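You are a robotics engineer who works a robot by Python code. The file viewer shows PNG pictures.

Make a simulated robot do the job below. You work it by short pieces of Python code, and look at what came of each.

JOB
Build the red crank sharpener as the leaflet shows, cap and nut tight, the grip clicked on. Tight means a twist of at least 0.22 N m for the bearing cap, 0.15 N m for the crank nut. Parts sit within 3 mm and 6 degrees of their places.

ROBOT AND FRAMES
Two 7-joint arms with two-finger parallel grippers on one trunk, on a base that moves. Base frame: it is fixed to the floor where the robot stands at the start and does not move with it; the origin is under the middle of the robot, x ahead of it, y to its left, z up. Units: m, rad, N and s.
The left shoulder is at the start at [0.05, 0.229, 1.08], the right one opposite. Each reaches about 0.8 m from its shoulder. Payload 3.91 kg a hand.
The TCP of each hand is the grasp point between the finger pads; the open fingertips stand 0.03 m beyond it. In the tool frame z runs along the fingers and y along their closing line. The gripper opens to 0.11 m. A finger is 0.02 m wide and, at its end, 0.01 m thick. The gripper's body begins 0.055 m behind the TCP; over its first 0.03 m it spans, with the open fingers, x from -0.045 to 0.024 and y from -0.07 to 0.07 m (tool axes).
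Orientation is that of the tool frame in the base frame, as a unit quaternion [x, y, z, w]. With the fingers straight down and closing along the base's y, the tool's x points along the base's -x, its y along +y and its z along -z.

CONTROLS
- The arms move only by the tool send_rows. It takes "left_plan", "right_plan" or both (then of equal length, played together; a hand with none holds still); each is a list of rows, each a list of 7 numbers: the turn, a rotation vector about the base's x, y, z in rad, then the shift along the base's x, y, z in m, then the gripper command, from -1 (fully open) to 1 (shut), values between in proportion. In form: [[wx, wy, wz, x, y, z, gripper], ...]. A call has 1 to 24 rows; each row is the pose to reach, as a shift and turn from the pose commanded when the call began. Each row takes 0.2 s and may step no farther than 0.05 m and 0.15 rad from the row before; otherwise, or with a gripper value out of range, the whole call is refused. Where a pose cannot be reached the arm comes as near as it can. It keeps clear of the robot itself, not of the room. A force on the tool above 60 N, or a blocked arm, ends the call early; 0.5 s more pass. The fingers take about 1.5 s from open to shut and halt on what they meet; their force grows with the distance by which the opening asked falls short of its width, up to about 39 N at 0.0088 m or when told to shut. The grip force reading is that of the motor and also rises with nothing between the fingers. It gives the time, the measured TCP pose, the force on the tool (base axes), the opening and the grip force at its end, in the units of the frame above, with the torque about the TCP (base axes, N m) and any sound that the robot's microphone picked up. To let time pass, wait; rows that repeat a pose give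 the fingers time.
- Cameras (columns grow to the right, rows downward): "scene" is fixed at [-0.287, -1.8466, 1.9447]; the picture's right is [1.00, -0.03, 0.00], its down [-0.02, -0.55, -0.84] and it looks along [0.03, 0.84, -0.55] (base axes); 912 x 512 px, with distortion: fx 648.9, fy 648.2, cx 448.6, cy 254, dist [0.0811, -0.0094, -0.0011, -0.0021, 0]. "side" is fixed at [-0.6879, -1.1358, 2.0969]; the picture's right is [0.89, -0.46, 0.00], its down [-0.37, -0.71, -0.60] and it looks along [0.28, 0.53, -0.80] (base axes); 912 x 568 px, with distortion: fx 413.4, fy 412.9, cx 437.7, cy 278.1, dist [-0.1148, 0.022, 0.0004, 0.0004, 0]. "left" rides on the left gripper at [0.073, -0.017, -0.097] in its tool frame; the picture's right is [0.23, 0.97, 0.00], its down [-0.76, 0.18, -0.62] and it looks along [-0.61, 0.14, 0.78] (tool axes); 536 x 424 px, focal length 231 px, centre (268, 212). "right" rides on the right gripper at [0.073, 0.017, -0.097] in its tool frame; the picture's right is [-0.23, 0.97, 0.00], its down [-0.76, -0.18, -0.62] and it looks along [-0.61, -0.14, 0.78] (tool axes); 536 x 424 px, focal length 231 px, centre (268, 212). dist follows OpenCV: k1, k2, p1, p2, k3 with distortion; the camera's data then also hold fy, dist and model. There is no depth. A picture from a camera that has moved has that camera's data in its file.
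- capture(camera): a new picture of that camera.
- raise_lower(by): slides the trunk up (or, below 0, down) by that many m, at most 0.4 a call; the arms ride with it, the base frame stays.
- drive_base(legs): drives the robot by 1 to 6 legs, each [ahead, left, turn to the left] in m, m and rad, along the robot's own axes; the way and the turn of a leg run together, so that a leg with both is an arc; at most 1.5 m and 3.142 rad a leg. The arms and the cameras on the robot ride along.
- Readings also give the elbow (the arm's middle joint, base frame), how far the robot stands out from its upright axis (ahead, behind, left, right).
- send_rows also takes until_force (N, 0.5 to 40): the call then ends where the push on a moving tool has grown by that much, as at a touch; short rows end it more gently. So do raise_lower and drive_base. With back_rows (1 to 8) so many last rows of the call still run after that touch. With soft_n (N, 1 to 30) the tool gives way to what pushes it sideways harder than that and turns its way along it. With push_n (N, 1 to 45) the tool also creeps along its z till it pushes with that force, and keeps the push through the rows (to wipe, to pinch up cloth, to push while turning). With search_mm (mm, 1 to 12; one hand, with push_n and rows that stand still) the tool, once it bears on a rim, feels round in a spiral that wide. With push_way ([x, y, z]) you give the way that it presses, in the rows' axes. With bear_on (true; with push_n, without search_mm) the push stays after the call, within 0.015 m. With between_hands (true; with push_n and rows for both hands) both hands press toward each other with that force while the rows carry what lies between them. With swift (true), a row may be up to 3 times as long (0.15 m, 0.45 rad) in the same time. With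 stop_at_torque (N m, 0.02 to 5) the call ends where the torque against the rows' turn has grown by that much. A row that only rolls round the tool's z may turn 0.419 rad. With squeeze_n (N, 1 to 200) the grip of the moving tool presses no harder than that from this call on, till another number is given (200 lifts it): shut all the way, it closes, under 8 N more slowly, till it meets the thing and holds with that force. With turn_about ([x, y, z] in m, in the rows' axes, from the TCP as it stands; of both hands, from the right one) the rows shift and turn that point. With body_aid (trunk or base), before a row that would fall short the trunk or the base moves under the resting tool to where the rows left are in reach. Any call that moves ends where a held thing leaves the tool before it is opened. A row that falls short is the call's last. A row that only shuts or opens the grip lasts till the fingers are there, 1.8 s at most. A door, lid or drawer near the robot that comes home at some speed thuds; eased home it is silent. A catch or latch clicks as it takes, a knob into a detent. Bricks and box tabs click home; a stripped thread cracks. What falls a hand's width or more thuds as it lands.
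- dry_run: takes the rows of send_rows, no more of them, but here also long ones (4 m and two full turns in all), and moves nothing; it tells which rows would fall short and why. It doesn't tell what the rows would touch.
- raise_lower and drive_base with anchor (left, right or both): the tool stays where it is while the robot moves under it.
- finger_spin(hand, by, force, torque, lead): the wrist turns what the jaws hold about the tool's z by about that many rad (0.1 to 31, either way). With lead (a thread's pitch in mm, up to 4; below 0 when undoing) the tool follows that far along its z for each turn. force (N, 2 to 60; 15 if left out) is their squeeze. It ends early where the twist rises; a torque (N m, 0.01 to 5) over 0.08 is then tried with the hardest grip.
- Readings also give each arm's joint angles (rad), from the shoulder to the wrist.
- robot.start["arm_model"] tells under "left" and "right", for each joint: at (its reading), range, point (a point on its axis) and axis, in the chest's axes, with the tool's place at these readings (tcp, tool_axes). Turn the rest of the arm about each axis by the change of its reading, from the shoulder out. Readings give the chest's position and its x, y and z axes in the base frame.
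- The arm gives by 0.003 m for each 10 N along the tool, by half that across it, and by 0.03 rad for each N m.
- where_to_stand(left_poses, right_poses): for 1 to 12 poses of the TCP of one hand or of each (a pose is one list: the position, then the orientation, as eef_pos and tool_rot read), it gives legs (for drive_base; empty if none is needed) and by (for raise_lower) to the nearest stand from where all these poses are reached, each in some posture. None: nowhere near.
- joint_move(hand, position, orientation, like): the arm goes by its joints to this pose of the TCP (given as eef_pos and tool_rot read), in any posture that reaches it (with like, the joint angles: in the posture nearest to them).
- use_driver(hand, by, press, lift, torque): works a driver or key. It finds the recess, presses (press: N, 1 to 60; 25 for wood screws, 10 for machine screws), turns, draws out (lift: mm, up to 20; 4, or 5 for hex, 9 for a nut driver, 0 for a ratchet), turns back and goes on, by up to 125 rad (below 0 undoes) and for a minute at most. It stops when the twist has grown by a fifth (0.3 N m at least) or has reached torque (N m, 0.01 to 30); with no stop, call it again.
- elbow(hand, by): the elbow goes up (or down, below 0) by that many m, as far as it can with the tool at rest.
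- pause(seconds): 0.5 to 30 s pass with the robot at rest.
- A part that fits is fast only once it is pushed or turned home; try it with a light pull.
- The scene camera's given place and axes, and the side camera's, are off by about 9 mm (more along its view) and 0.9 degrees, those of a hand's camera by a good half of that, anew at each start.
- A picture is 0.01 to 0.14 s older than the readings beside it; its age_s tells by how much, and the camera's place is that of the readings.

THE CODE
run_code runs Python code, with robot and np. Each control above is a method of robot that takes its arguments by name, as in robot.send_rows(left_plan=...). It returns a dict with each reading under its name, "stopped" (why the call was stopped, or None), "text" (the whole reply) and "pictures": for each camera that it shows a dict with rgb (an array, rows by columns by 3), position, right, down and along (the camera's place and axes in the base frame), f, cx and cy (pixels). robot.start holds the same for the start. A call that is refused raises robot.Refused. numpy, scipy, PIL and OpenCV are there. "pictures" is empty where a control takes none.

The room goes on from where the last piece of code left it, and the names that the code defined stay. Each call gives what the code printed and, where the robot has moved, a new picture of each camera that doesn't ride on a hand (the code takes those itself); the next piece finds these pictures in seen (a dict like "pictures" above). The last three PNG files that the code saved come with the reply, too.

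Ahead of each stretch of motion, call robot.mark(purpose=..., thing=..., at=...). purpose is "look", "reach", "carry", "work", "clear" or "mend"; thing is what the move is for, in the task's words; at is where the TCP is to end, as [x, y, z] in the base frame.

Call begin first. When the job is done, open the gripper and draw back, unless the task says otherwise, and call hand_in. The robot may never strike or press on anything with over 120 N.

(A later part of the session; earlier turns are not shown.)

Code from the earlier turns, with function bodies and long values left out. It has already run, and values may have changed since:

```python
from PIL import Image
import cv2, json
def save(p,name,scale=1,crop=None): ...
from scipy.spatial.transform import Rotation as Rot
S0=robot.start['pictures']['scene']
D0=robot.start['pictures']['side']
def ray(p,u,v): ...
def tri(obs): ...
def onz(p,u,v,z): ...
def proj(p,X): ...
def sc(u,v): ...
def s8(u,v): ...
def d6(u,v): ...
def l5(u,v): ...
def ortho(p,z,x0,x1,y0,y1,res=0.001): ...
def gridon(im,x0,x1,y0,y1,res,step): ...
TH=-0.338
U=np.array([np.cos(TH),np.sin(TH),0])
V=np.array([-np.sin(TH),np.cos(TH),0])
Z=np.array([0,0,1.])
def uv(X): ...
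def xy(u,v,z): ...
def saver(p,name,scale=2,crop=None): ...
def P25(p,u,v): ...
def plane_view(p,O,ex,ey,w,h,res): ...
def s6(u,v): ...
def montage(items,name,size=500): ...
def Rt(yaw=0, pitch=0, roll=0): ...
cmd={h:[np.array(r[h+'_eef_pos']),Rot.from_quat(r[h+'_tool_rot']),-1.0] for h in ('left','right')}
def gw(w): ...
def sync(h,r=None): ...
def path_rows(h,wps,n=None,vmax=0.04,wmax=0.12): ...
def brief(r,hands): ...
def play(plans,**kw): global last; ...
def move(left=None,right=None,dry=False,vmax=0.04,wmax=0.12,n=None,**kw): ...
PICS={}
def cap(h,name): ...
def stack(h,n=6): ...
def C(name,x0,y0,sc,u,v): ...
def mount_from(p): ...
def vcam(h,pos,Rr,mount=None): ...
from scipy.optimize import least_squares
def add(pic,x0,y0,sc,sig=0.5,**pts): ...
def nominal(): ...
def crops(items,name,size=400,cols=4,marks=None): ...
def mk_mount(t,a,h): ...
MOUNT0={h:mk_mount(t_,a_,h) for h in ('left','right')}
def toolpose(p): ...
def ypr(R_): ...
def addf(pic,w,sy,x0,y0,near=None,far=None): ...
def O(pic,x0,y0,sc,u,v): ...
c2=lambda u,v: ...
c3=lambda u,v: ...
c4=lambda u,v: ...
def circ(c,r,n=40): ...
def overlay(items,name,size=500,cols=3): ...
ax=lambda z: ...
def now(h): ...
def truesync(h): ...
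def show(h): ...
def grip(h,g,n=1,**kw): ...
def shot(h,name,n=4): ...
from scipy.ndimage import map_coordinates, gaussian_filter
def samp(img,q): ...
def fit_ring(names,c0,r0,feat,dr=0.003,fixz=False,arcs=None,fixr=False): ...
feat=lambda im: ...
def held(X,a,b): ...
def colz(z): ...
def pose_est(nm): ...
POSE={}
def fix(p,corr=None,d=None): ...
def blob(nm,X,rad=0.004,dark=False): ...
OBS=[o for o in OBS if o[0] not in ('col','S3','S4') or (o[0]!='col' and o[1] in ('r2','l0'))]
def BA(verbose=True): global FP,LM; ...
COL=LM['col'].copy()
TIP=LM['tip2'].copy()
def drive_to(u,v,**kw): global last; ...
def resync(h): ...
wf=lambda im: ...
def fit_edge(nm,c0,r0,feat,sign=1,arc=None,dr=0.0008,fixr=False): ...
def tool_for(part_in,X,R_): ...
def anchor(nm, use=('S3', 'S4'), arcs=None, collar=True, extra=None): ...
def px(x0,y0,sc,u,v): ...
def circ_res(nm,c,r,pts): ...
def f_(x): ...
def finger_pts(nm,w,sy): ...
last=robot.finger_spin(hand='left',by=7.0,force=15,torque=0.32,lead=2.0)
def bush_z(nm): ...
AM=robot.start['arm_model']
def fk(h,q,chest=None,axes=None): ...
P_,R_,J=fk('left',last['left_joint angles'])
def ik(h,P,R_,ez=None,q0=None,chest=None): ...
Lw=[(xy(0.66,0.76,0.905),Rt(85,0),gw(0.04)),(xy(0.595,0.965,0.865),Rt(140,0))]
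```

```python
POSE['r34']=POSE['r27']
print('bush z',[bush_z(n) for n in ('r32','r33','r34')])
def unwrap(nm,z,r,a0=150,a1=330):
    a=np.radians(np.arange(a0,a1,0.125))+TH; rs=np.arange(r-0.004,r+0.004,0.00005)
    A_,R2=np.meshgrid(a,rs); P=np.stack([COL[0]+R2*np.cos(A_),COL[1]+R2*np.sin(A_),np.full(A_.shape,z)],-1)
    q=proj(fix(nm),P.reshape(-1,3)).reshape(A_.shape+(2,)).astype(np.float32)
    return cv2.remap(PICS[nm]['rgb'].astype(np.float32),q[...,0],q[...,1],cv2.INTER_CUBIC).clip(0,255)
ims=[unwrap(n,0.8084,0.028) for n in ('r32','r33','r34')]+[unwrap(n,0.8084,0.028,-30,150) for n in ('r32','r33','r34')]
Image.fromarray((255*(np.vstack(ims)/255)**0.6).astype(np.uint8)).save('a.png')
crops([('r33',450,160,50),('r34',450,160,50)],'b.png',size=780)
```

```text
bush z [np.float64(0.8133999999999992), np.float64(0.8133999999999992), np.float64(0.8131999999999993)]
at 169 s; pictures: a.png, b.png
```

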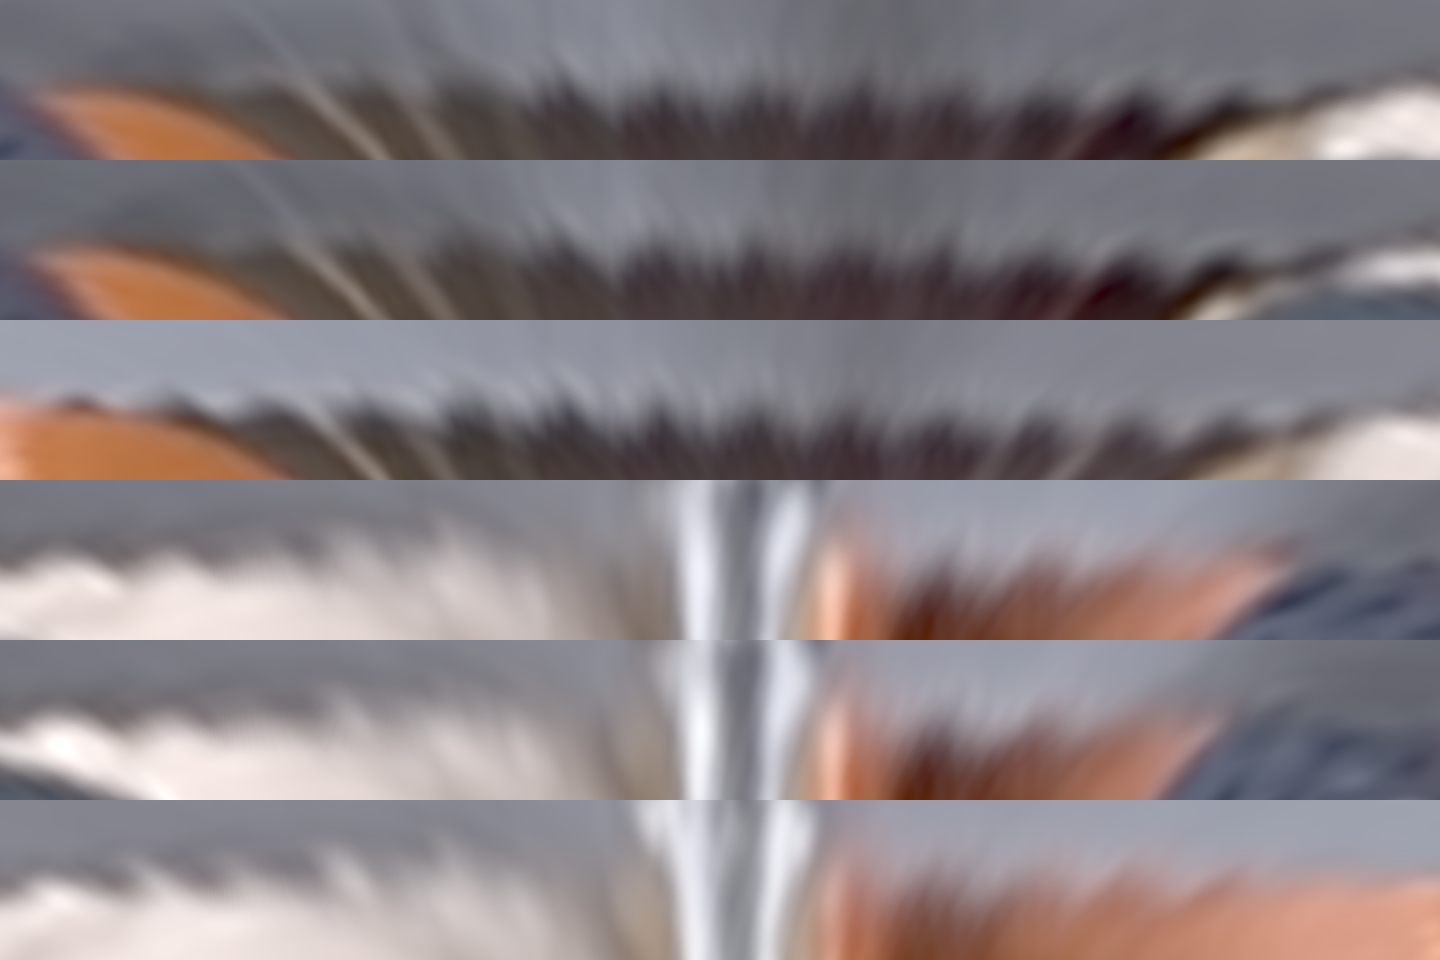

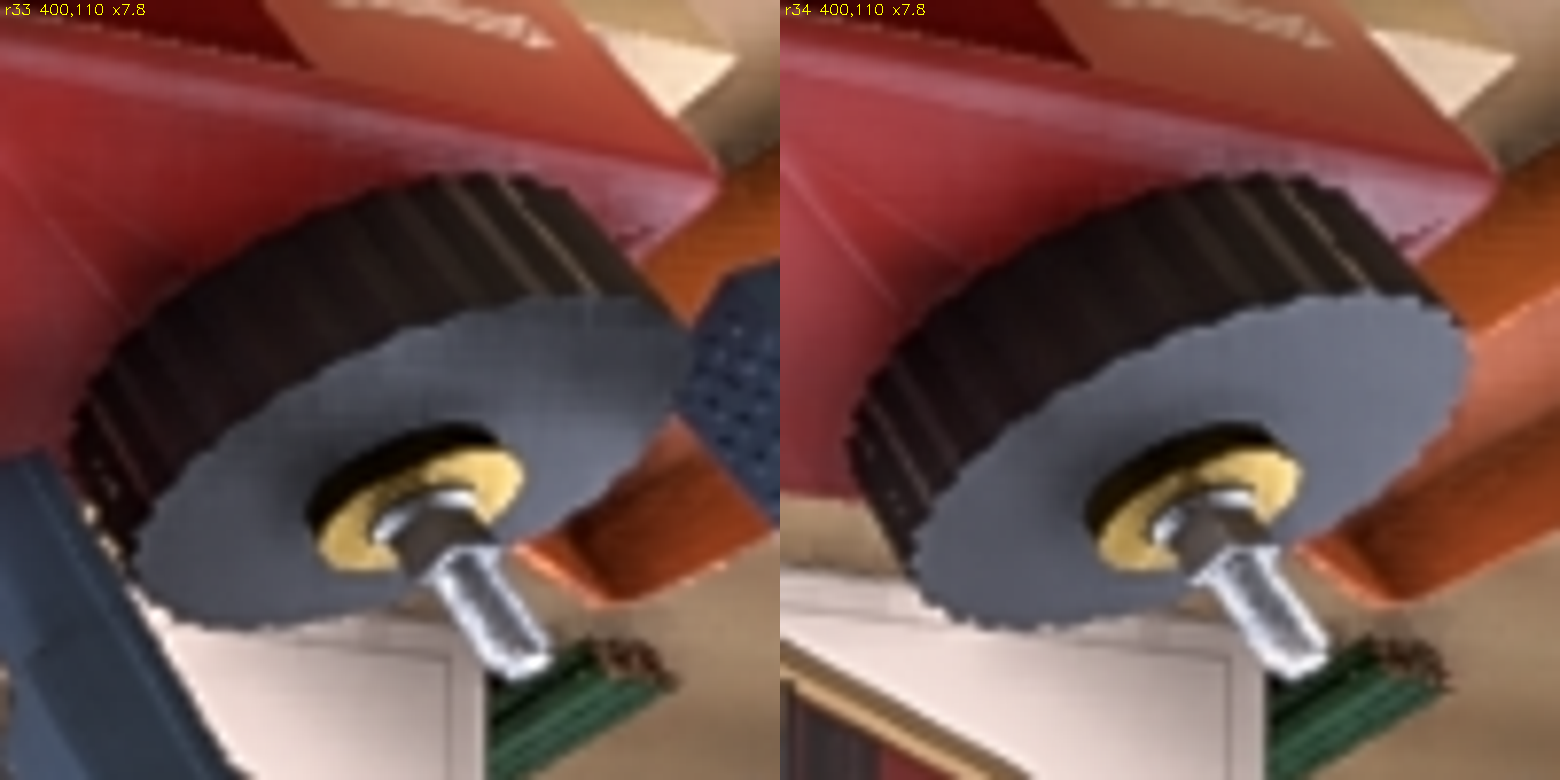

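```python
def shift_between(a,b,box):
    x0,y0,x1,y1=box
    A_=PICS[a]['rgb'].astype(np.float32).mean(2)[y0:y1,x0:x1]; B2=PICS[b]['rgb'].astype(np.float32).mean(2)[y0:y1,x0:x1]
    Wm=np.eye(2,3,dtype=np.float32); _,Wm=cv2.findTransformECC(A_,B2,Wm,cv2.MOTION_TRANSLATION,(3,200,1e-7),None,1); return Wm[:,2]
for a,b in (('r32','r33'),('r33','r34')):
    print(a,b,'bush',shift_between(a,b,(438,162,470,186)),'logo',shift_between(a,b,(440,100,476,120)))
def phase(nm,d,z,a0,a1):
    a=np.radians(np.arange(a0,a1,0.25))+TH; I=np.log(PICS[nm]['rgb'].astype(float).mean(2)+5); s=0
    for r_ in (0.0272,0.0276,0.028):
        s=s+map_coordinates(I,(proj(fix(nm),np.stack([COL[0]+r_*np.cos(a),COL[1]+r_*np.sin(a),0*a+z],1))+d)[:,::-1].T,order=3)
    s=s-np.polyval(np.polyfit(a,s,3),a); c=(s*np.hanning(len(a))*np.exp(-30j*a)).sum(); return round(-np.degrees(np.angle(c))/30,2),round(abs(c),1)
d33=shift_between('r32','r33',(438,162,470,186)); d34=d33+shift_between('r33','r34',(438,162,470,186))
for z,a0,a1 in ((0.8084,200,300),(0.8084,-20,40),(0.800,190,290),(0.7955,190,290)):
    print(z,a0,[phase(n,d,z,a0,a1) for n,d in (('r32',0*d33),('r33',d33),('r34',d34))])
```

```text
r32 r33 bush [-0.011  -0.0275] logo [-0.0273 -0.0128]
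r33 r34 bush [-0.3071  0.009 ] logo [-0.3366 -0.0119]
0.8084 200 [(np.float64(3.88), np.float64(19.2)), (np.float64(3.3), np.float64(25.9)), (np.float64(2.93), np.float64(26.2))]
0.8084 -20 [(np.float64(-4.81), np.float64(23.3)), (np.float64(-5.84), np.float64(18.0)), (np.float64(-5.44), np.float64(27.4))]
0.8 190 [(np.float64(1.7), np.float64(11.8)), (np.float64(1.19), np.float64(13.2)), (np.float64(1.38), np.float64(10.8))]
0.7955 190 [(np.float64(2.3), np.float64(10.0)), (np.float64(1.2), np.float64(9.5)), (np.float64(1.54), np.float64(5.6))]
at 169 s; pictures: none, as the robot has not moved
```

```python
add('l31',0,0,2,0.4,ckh=(428,271),bs2=(567,98),gear=(856,181)); add('l1',498,2,17.5,0.4,ckh=(330,552)); add('l0',419,250,700/32,0.5,ckh=(185,428))
add('l18',0,0,2,0.5,bs2=(883,280),gear=(810,89),ss=(789,417),S3=(374,342)); add('l11',0,0,2,0.5,gear=(959,189),bs2=(975,346)); add('l1',0,0,2.5,0.5,bs2=(1123,104))
for k in ('ckh','bs2','gear'):
    X,e=tri([(fix(o[1]),o[2],o[3]) for o in OBS if o[0]==k]); print(k,uv(X),np.round(e,4))
def ortho2(nm,z,c,half,res,gam=1):
    n=int(2*half/res); us=c[0]+half-res*np.arange(n); vs=c[1]+half-res*np.arange(n); A_,B2=np.meshgrid(us,vs,indexing='ij')
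    P=A_[...,None]*U+B2[...,None]*V+z*Z; q=proj(fix(nm),P.reshape(-1,3)).reshape(n,n,2).astype(np.float32)
    im=cv2.remap(PICS[nm]['rgb'].astype(np.float32),q[...,0],q[...,1],cv2.INTER_CUBIC).clip(0,255); im=(255*(im/255)**gam).astype(np.uint8)
    st=0.01 if half>0.02 else 0.005
    for u in np.arange(np.ceil((c[0]-half)/st)*st,c[0]+half,st):
        r_=int(round((c[0]+half-u)/res)); cv2.putText(im,'%.3f'%u,(2,r_+4),0,0.4,(255,0,0),1)
        for v in np.arange(np.ceil((c[1]-half)/st)*st,c[1]+half,st):
            cc_=int(round((c[1]+half-v)/res)); cv2.circle(im,(cc_,r_),1,(0,255,0),-1); cv2.putText(im,'%.3f'%v,(cc_-18,12),0,0.4,(255,0,0),1)
    return im
Image.fromarray(np.hstack([ortho2(n,0.723,(0.59,1.015),0.039,0.0001) for n in ('l31','l1')])).save('a.png')
```

```text
ckh [0.6087 1.0153 0.7217] [0.0006 0.0009 0.0005]
bs2 [0.6419 0.9204 0.72  ] [0.0013 0.0003 0.0013 0.0016]
gear [0.5588 0.821  0.7338] [0.0008 0.0004 0.0009]
at 169 s; pictures: a.png
```

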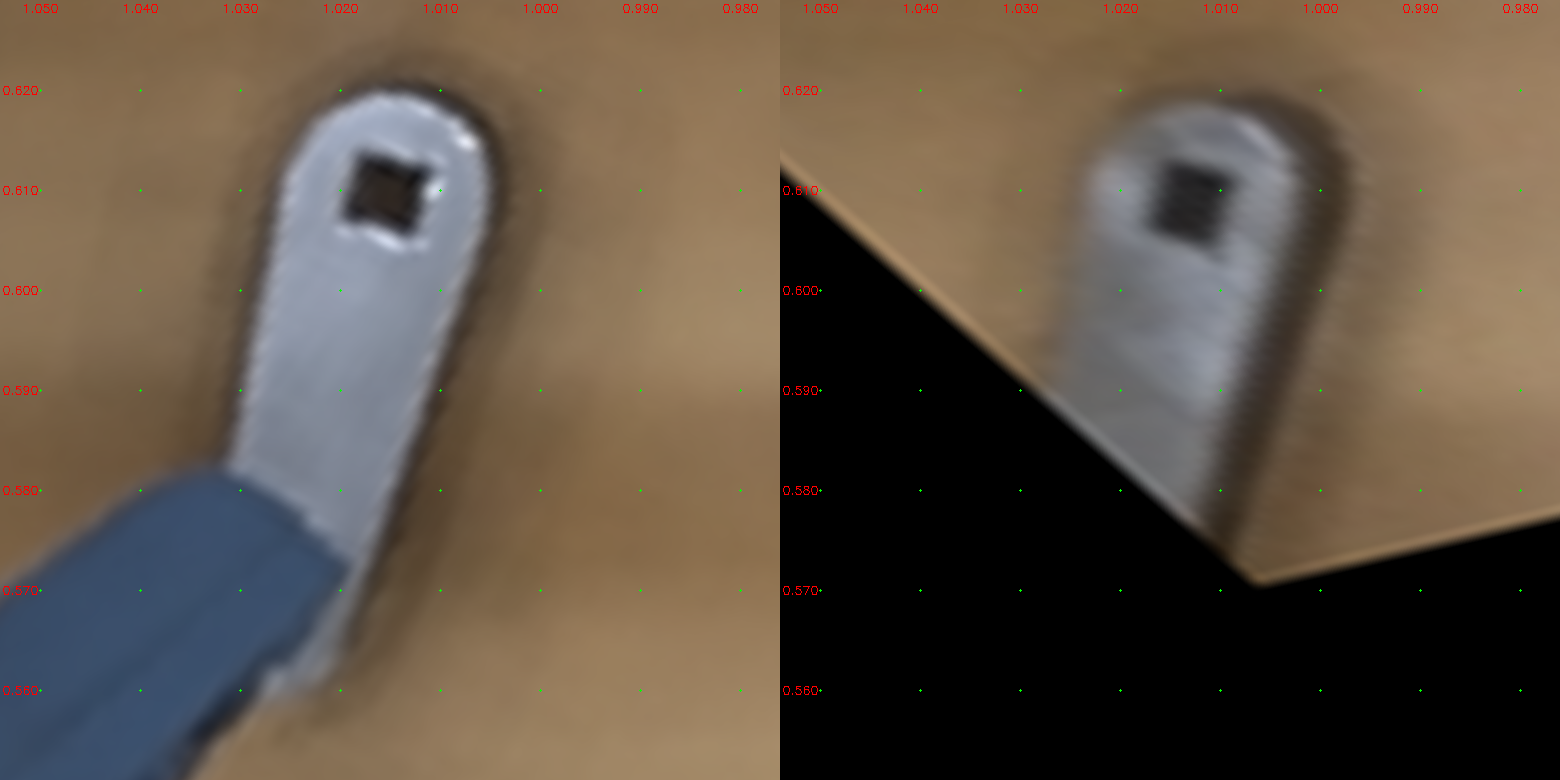

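```python
for h in ('left','right'): resync(h)
cmd['left'][2]=gw(0.04); cmd['right'][2]=gw(0.03)
CK=xy(0.609,1.0155,0.7217); CKaz=164.8
def azv(a): return np.cos(np.radians(a))*U+np.sin(np.radians(a))*V
Gk=CK+0.005*azv(CKaz)
Lw=[(np.r_[Gk[:2],0.835]-0.006*V,Rt(160,0)),(np.r_[Gk[:2],0.778],Rt(CKaz,0),gw(0.035))]
Rw=[(xy(0.722,0.48,0.895),Rt(10,8),gw(0.072)),(colz(0.885),Rt(0,0)),(colz(0.86),Rt(0,0)),(colz(0.827),Rt(0,0))]
d=move(left=Lw,right=Rw,dry=True,vmax=0.03)
if 'every row' in d['text']:
    robot.mark(purpose='mend',thing='bearing cap',at=list(colz(0.827)))
    move(left=Lw,right=Rw,vmax=0.03)
    print('elbow',uv(last['left_elbow']))
    shot('left','l32'); shot('right','r35')
    crops([('l32',266,185,60),('r35',266,190,85)],'a.png',size=780)
```

```text
12 rows: every row is in reach
left uvz [0.6049 1.018  0.7778] yaw,pitch,roll [164.5  -0.3   0.3] F [0.2 0.1 0.5] M [-0.02  0.02  0.02] w 0.035 gf 0.0 q [1.173, 1.564, -1.532, 1.696, -1.616, 1.211, -0.127]
right uvz [0.7276 0.5704 0.8268] yaw,pitch,roll [-0.1 -0.1 -0.2] F [-0.7 -0.2  0.2] M [ 0.   -0.04  0.03] w 0.072 gf 0.0 q [1.414, -0.021, -1.559, 1.201, -1.723, 1.534, -1.918]
stopped: None t 171.7 chest [0.25   0.5013 1.0801]
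left joints allow a turn about the tool's z of: [2.793, -3.142]
right joints allow a turn about the tool's z of: [5.061, -1.047]
elbow [0.3255 1.0369 1.0742]
at 172 s; pictures: scene, side, a.png
```

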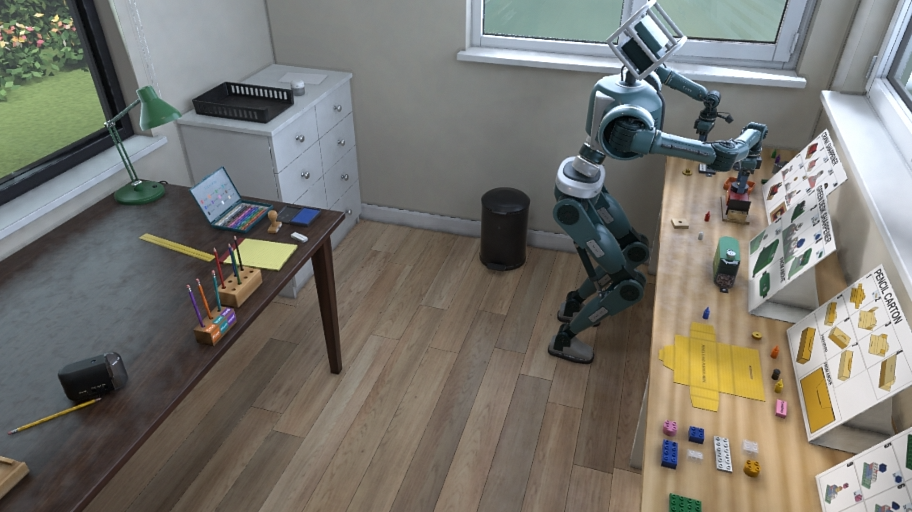

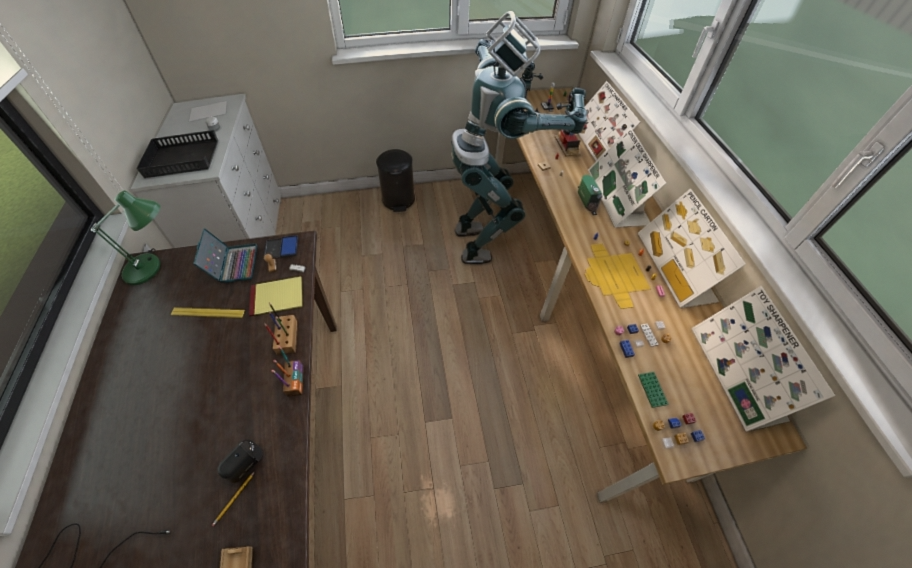

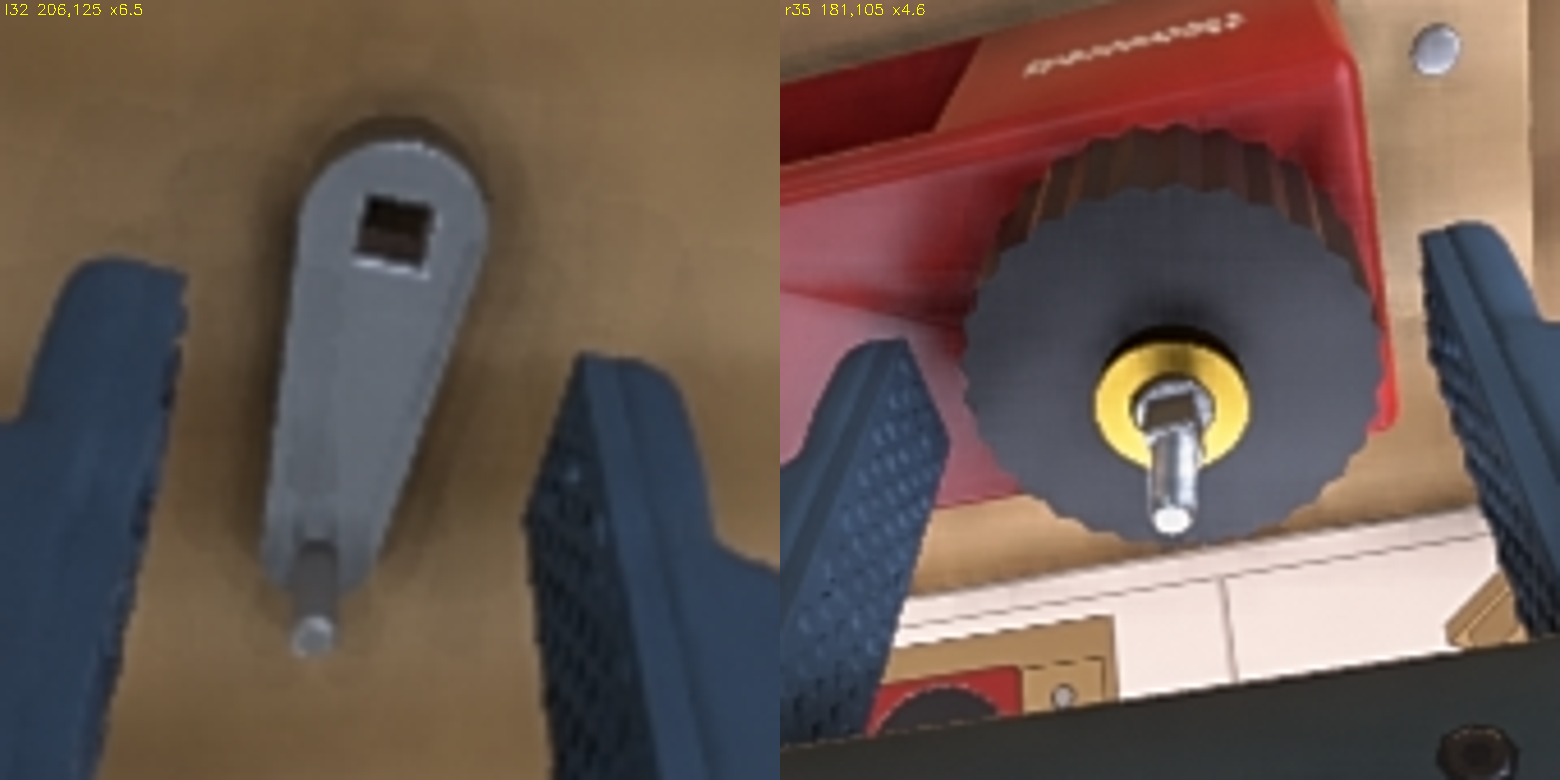

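```python
def spin(h,**kw):
    global last
    last=robot.finger_spin(hand=h,**kw); brief(last,[h]); resync(h); cmd[h][2]=gw(last[h+'_gripper_width']); return last
spin('right',by=0.8,force=20,torque=0.32,lead=2.0)
shot('right','r36')
Image.fromarray(np.hstack([ortho2('l32',0.7217,(0.59,1.02),0.039,0.0001),ortho2('l31',0.7217,(0.59,1.02),0.039,0.0001)])).save('a.png')
```

```text
right uvz [0.7256 0.5701 0.8279] yaw,pitch,roll [-12.9  -0.1  -0. ] F [ 0.4  1.3 -0.4] M [-0.02  0.02 -0.03] w 0.0715 gf 0.1 q [1.412, -0.021, -1.552, 1.204, -1.726, 1.534, -1.695]
stopped: the twist at the wrist rose to the torque asked for t 183.2 chest [0.2498 0.5012 1.0801]
fingers rolled: 0.017
strokes: 2
stopped: the twist at the wrist rose to the torque asked for
at 183 s; pictures: scene, side, a.png
```

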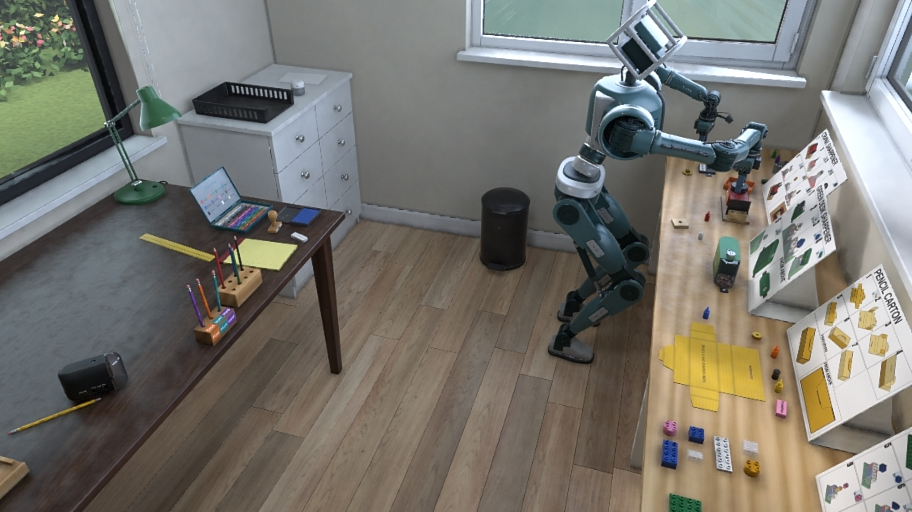

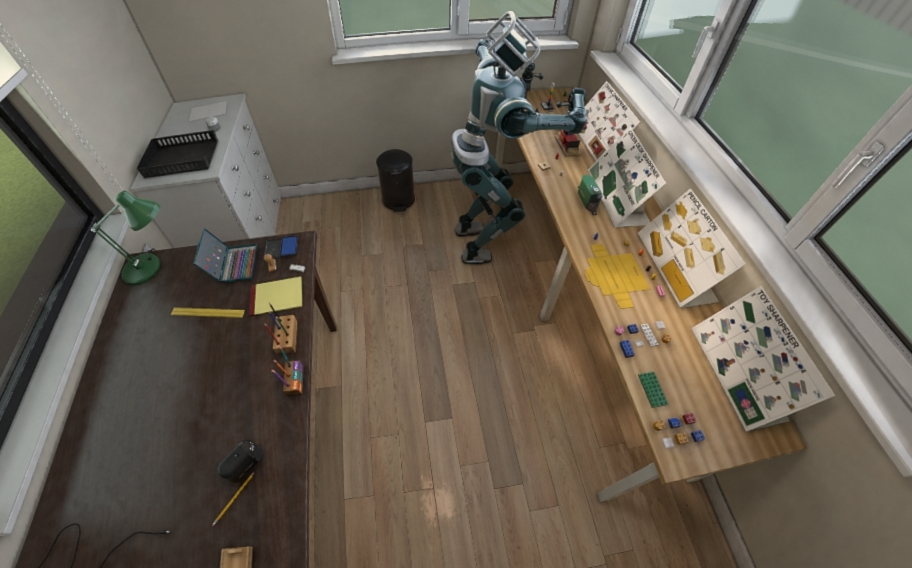

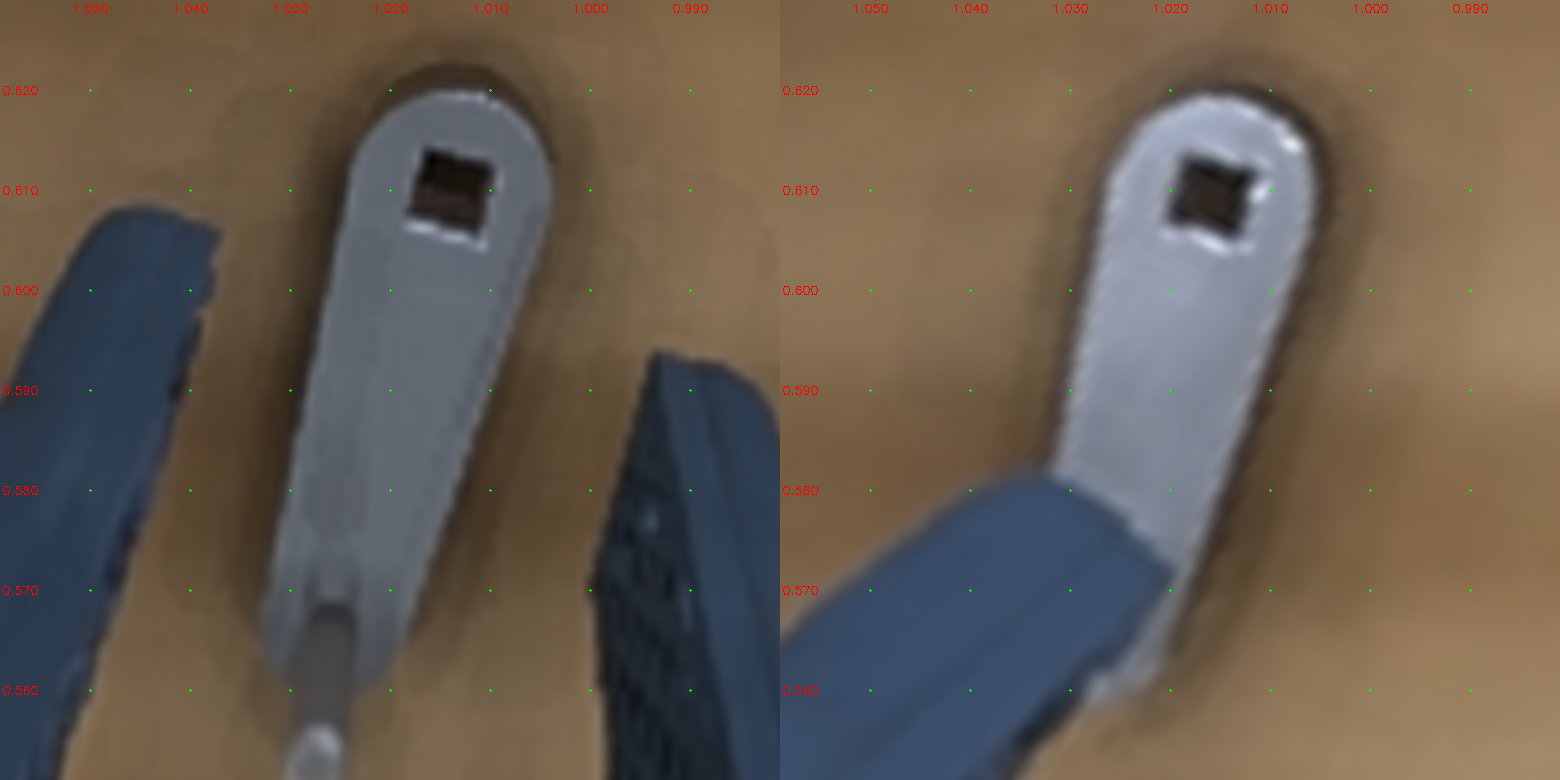

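```python
p=fix('l32'); cmd['left'][0]=p['P'].copy(); cmd['left'][1]=p['R']
CK=onz(p,*proj(p,xy(0.6095,1.0140,0.7217))[0],0.723); CKaz=164.4; print(uv(CK))
Gk=CK+0.005*azv(CKaz); Gk[2]=0.7478
RO=(xy(0.68,0.42,0.872),Rt(20,22),gw(0.045))
c=vcam('right',RO[0],RO[1],MOUNT0); print(uv(c['position']),proj(c,[COL,colz(0.836),colz(0.85)]))
print(cmd['right'][2],gw(0.0715))
robot.mark(purpose='reach',thing='crank arm',at=list(Gk))
move(left=[(Gk+0.014*Z,Rt(CKaz,0)),(Gk,Rt(CKaz,0),gw(0.03))],right=[(cmd['right'][0]+0.056*Z,)],vmax=0.014)
shot('left','l33')
grip('left',1.0,squeeze_n=200)
shot('left','l34')
crops([('l33',266,205,60),('l34',266,205,60)],'a.png',size=780)
```

```text
[0.6101 1.014  0.723 ]
[0.576  0.4004 0.9348] [[407.3234 166.8638]
 [424.2101 200.5197]
 [431.0988 214.249 ]]
-0.2999999999999998 -0.2999999999999998
left uvz [0.6052 1.0149 0.7488] yaw,pitch,roll [164.5  -0.   -0.3] F [-0.1 -0.3  0.4] M [-0.01 -0.   -0.02] w 0.0301 gf 0.0 q [1.122, 1.525, -1.562, 1.663, -1.639, 1.133, -0.113]
right uvz [0.7272 0.5707 0.8845] yaw,pitch,roll [-12.9  -0.1  -0. ] F [-0.9  0.4 -0.7] M [0.03 0.   0.03] w 0.0715 gf 0.0 q [1.503, -0.017, -1.494, 1.225, -1.662, 1.621, -1.682]
stopped: None t 185.2 chest [0.2498 0.5013 1.0801]
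left joints allow a turn about the tool's z of: [2.793, -2.967]
right joints allow a turn about the tool's z of: [4.712, -1.222]
left uvz [0.6052 1.0148 0.7489] yaw,pitch,roll [164.5  -0.1  -0.3] F [-0.2 -0.5  0.3] M [-0.    0.03 -0.04] w 0.0185 gf 38.9 q [1.122, 1.525, -1.562, 1.663, -1.639, 1.133, -0.113]
stopped: None t 185.7 chest [0.2498 0.5012 1.0801]
left joints allow a turn about the tool's z of: [2.793, -2.967]
at 186 s; pictures: scene, side, a.png
```

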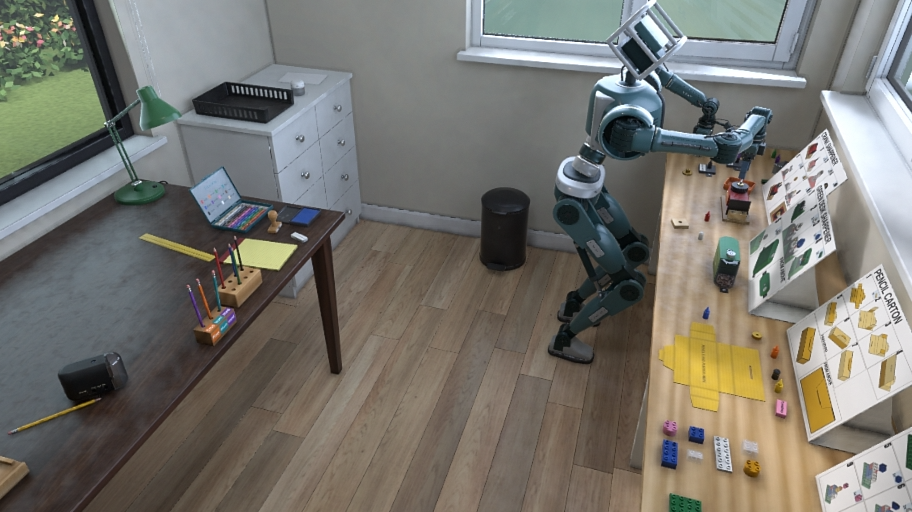

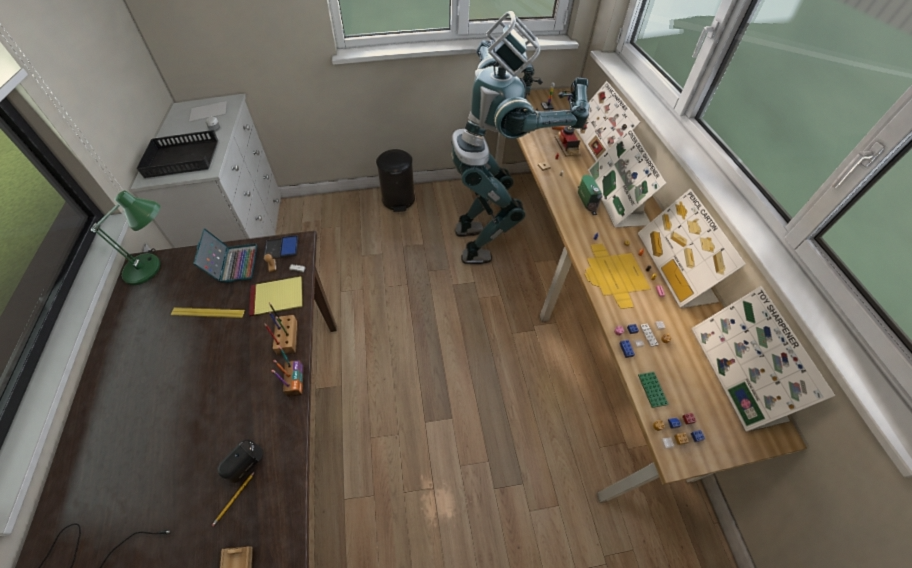

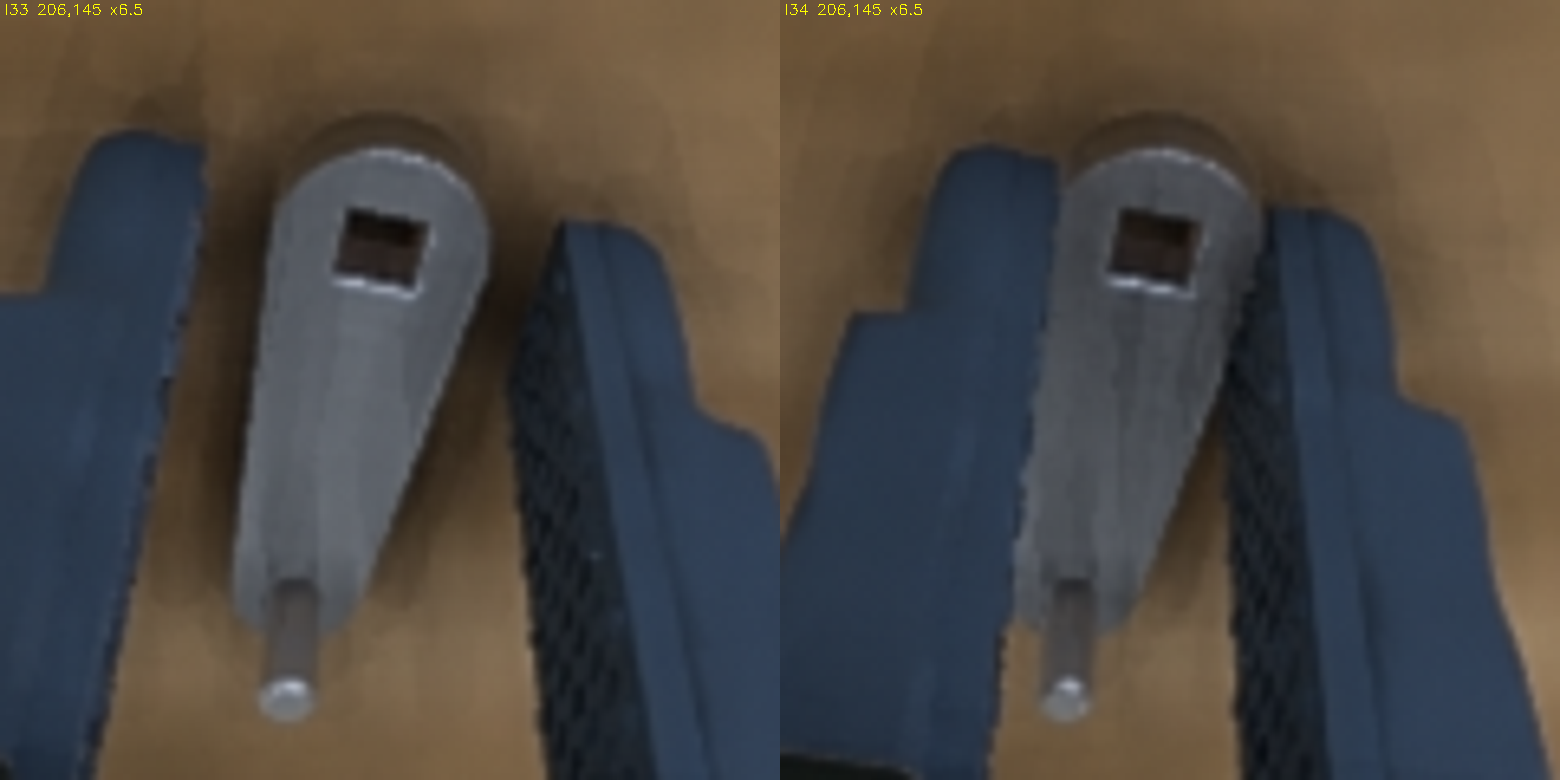

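```python
robot.mark(purpose='carry',thing='crank arm',at=list(colz(0.875)))
move(left=[(cmd['left'][0]+0.05*Z,)],right=[(xy(0.70,0.50,0.892),Rt(3,10))],vmax=0.025)
shot('left','l35')
crops([('l34',266,205,60),('l35',266,205,60)],'a.png',size=780)
anchor('r26',collar=False); anchor('r35',collar=False,use=('S3',),extra=[(TIP,px(181,105,780/170,1171-780,519),0.3)]); anchor('r14')
Image.fromarray(np.hstack([ortho2('r26',0.8025,uv(COL)[:2],0.016,0.00006),ortho2('r14',0.8025,uv(COL)[:2],0.016,0.00006),ortho2('r35',0.821,uv(COL)[:2],0.016,0.00006)])).save('b.png')
```

```text
left uvz [0.6068 1.0145 0.7993] yaw,pitch,roll [164.5  -0.2  -0.2] F [-0.3 -0.3 -0.7] M [ 0.08  0.01 -0.01] w 0.0184 gf 39.6 q [1.182, 1.581, -1.478, 1.724, -1.616, 1.276, -0.117]
right uvz [0.7008 0.5005 0.8921] yaw,pitch,roll [2.7 9.8 0. ] F [ 0.3  0.  -0.2] M [-0.02  0.02  0.01] w 0.0715 gf 0.1 q [1.532, 0.271, -1.532, 1.696, -1.773, 1.567, -1.777]
stopped: None t 187.0 chest [0.25   0.5015 1.0801]
left joints allow a turn about the tool's z of: [2.793, -3.142]
right joints allow a turn about the tool's z of: [4.887, -1.222]
r26 anchored on 2 shift [ 0.0005 -0.0004  0.0002] res [-0.5 -0.1  0.3  0.5]
r35 anchored on 2 shift [-0.0001 -0.0008  0.0004] res [ 1.   0.3 -1.1 -0.1]
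r14 anchored on 3 shift [ 0.0001 -0.0003  0.0003] res [ 0.2 -0.6  0.1  0.5 -0.5  0.3]
at 187 s; pictures: scene, side, a.png, b.png
```

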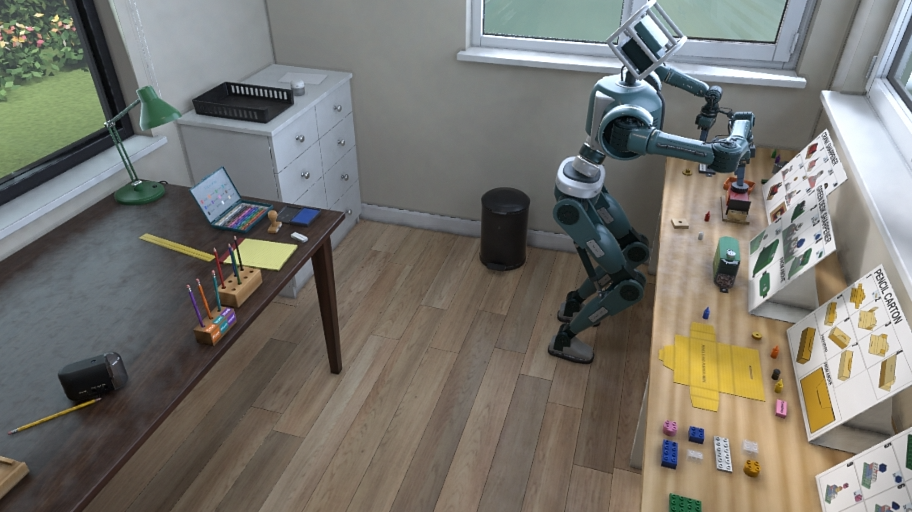

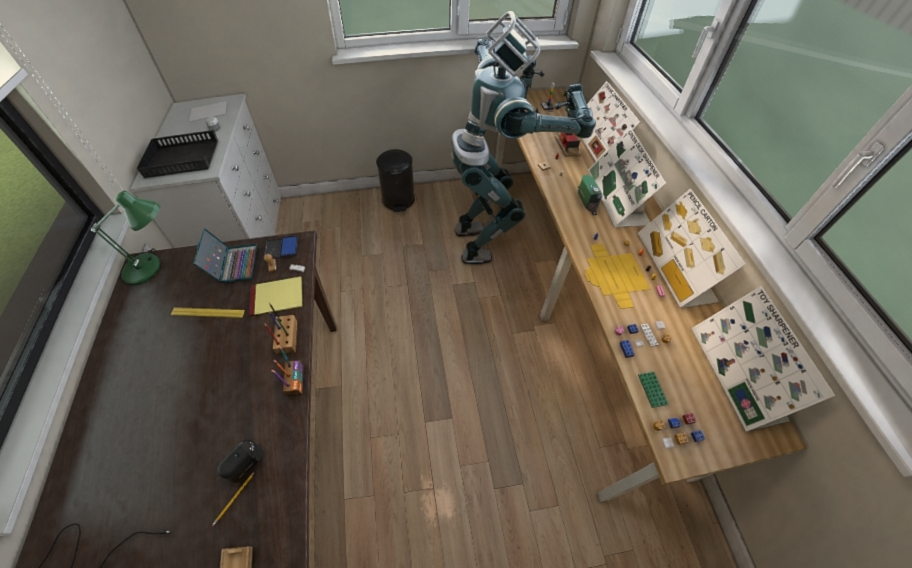

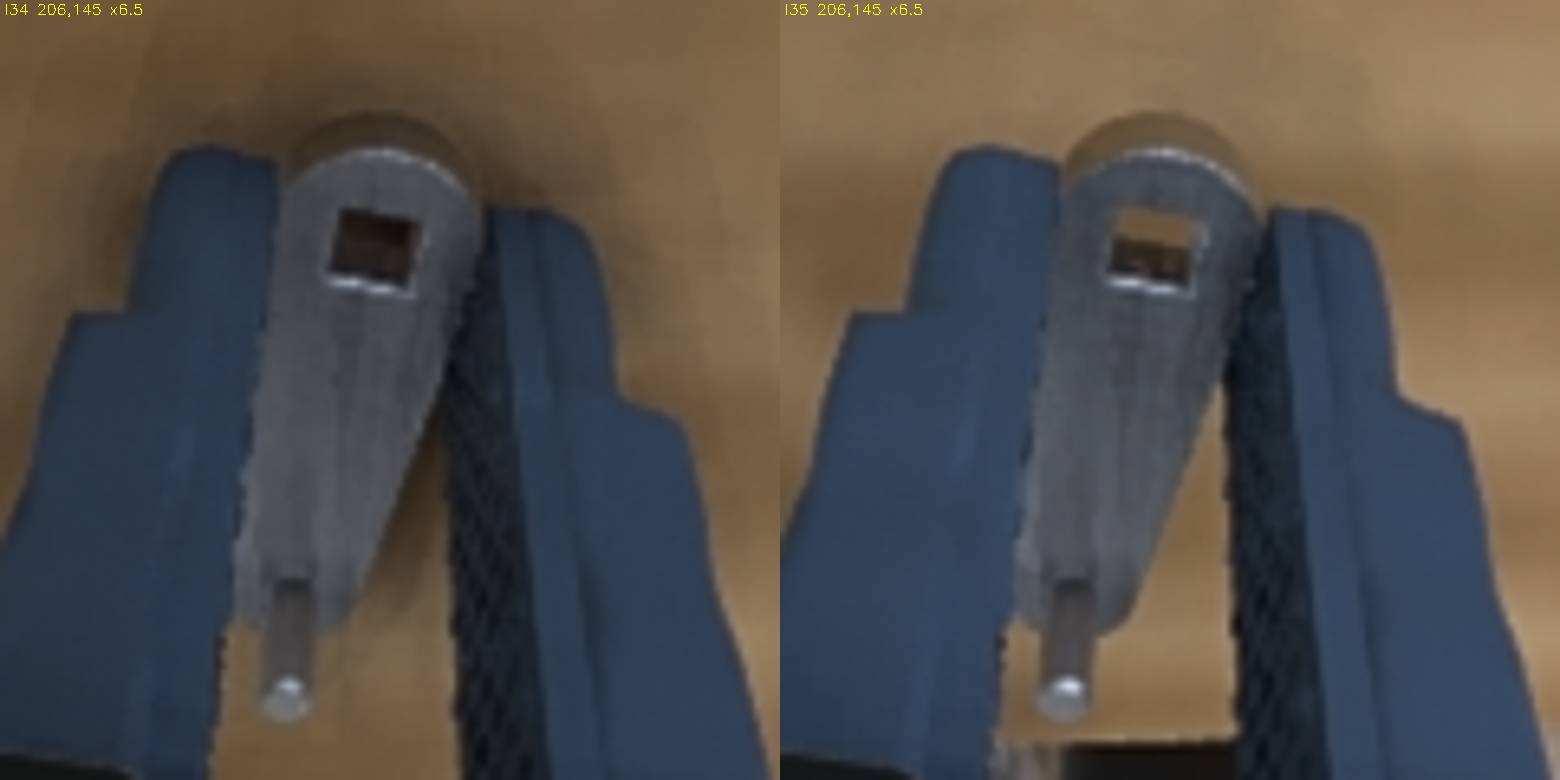

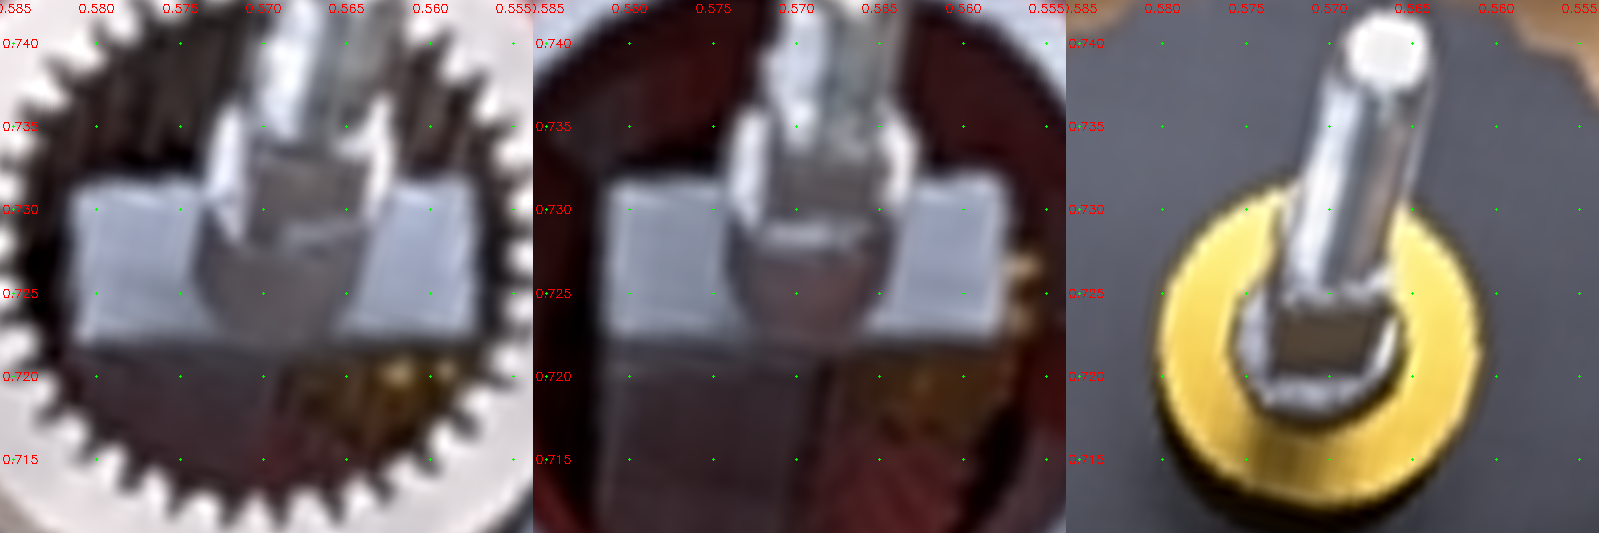

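```python
def in_tool(nm,q,zt):
    p=fix(nm); o,d=ray(p,*q); o=p['R'].inv().apply(o-p['P']); d=p['R'].inv().apply(d); return o+d*(zt-o[2])/d[2]
HQ=px(206,145,6.5,374.5,252); CK_in=in_tool('l35',HQ,0.0255); PIN_in=in_tool('l35',px(206,145,6.5,290,600),0.0255)
print(CK_in,PIN_in,np.degrees(np.arctan2(*(PIN_in-CK_in)[1::-1])),[in_tool('l35',px(206,145,6.5,u-780,v),0.0255) for u,v in ((1117,207),(1203,219),(1192,298),(1106,285))])
resync('left'); resync('right')
Rl=Rt(271,0); T=tool_for(CK_in,np.r_[TIP[:2]*0.5+COL[:2]*0.5,0.848],Rl)
Lw=[(xy(0.61,0.95,0.875),Rt(175,0)),(xy(0.66,0.76,0.90),Rt(225,0)),(xy(0.72,0.61,0.89),Rt(265,0)),(T,Rl)]
Rw=[RO]
d=move(left=Lw,right=Rw,dry=True,wmax=0.125)
```

```text
[ 0.0048 -0.      0.0255] [-0.041   0.0002  0.0255] 179.68497399196477 [array([ 0.0087, -0.0043,  0.0255]), array([0.0092, 0.0035, 0.0255]), array([0.0007, 0.0045, 0.0255]), array([ 0.0003, -0.0037,  0.0255])]
21 rows: every row is in reach
at 187 s; pictures: scene, side
```

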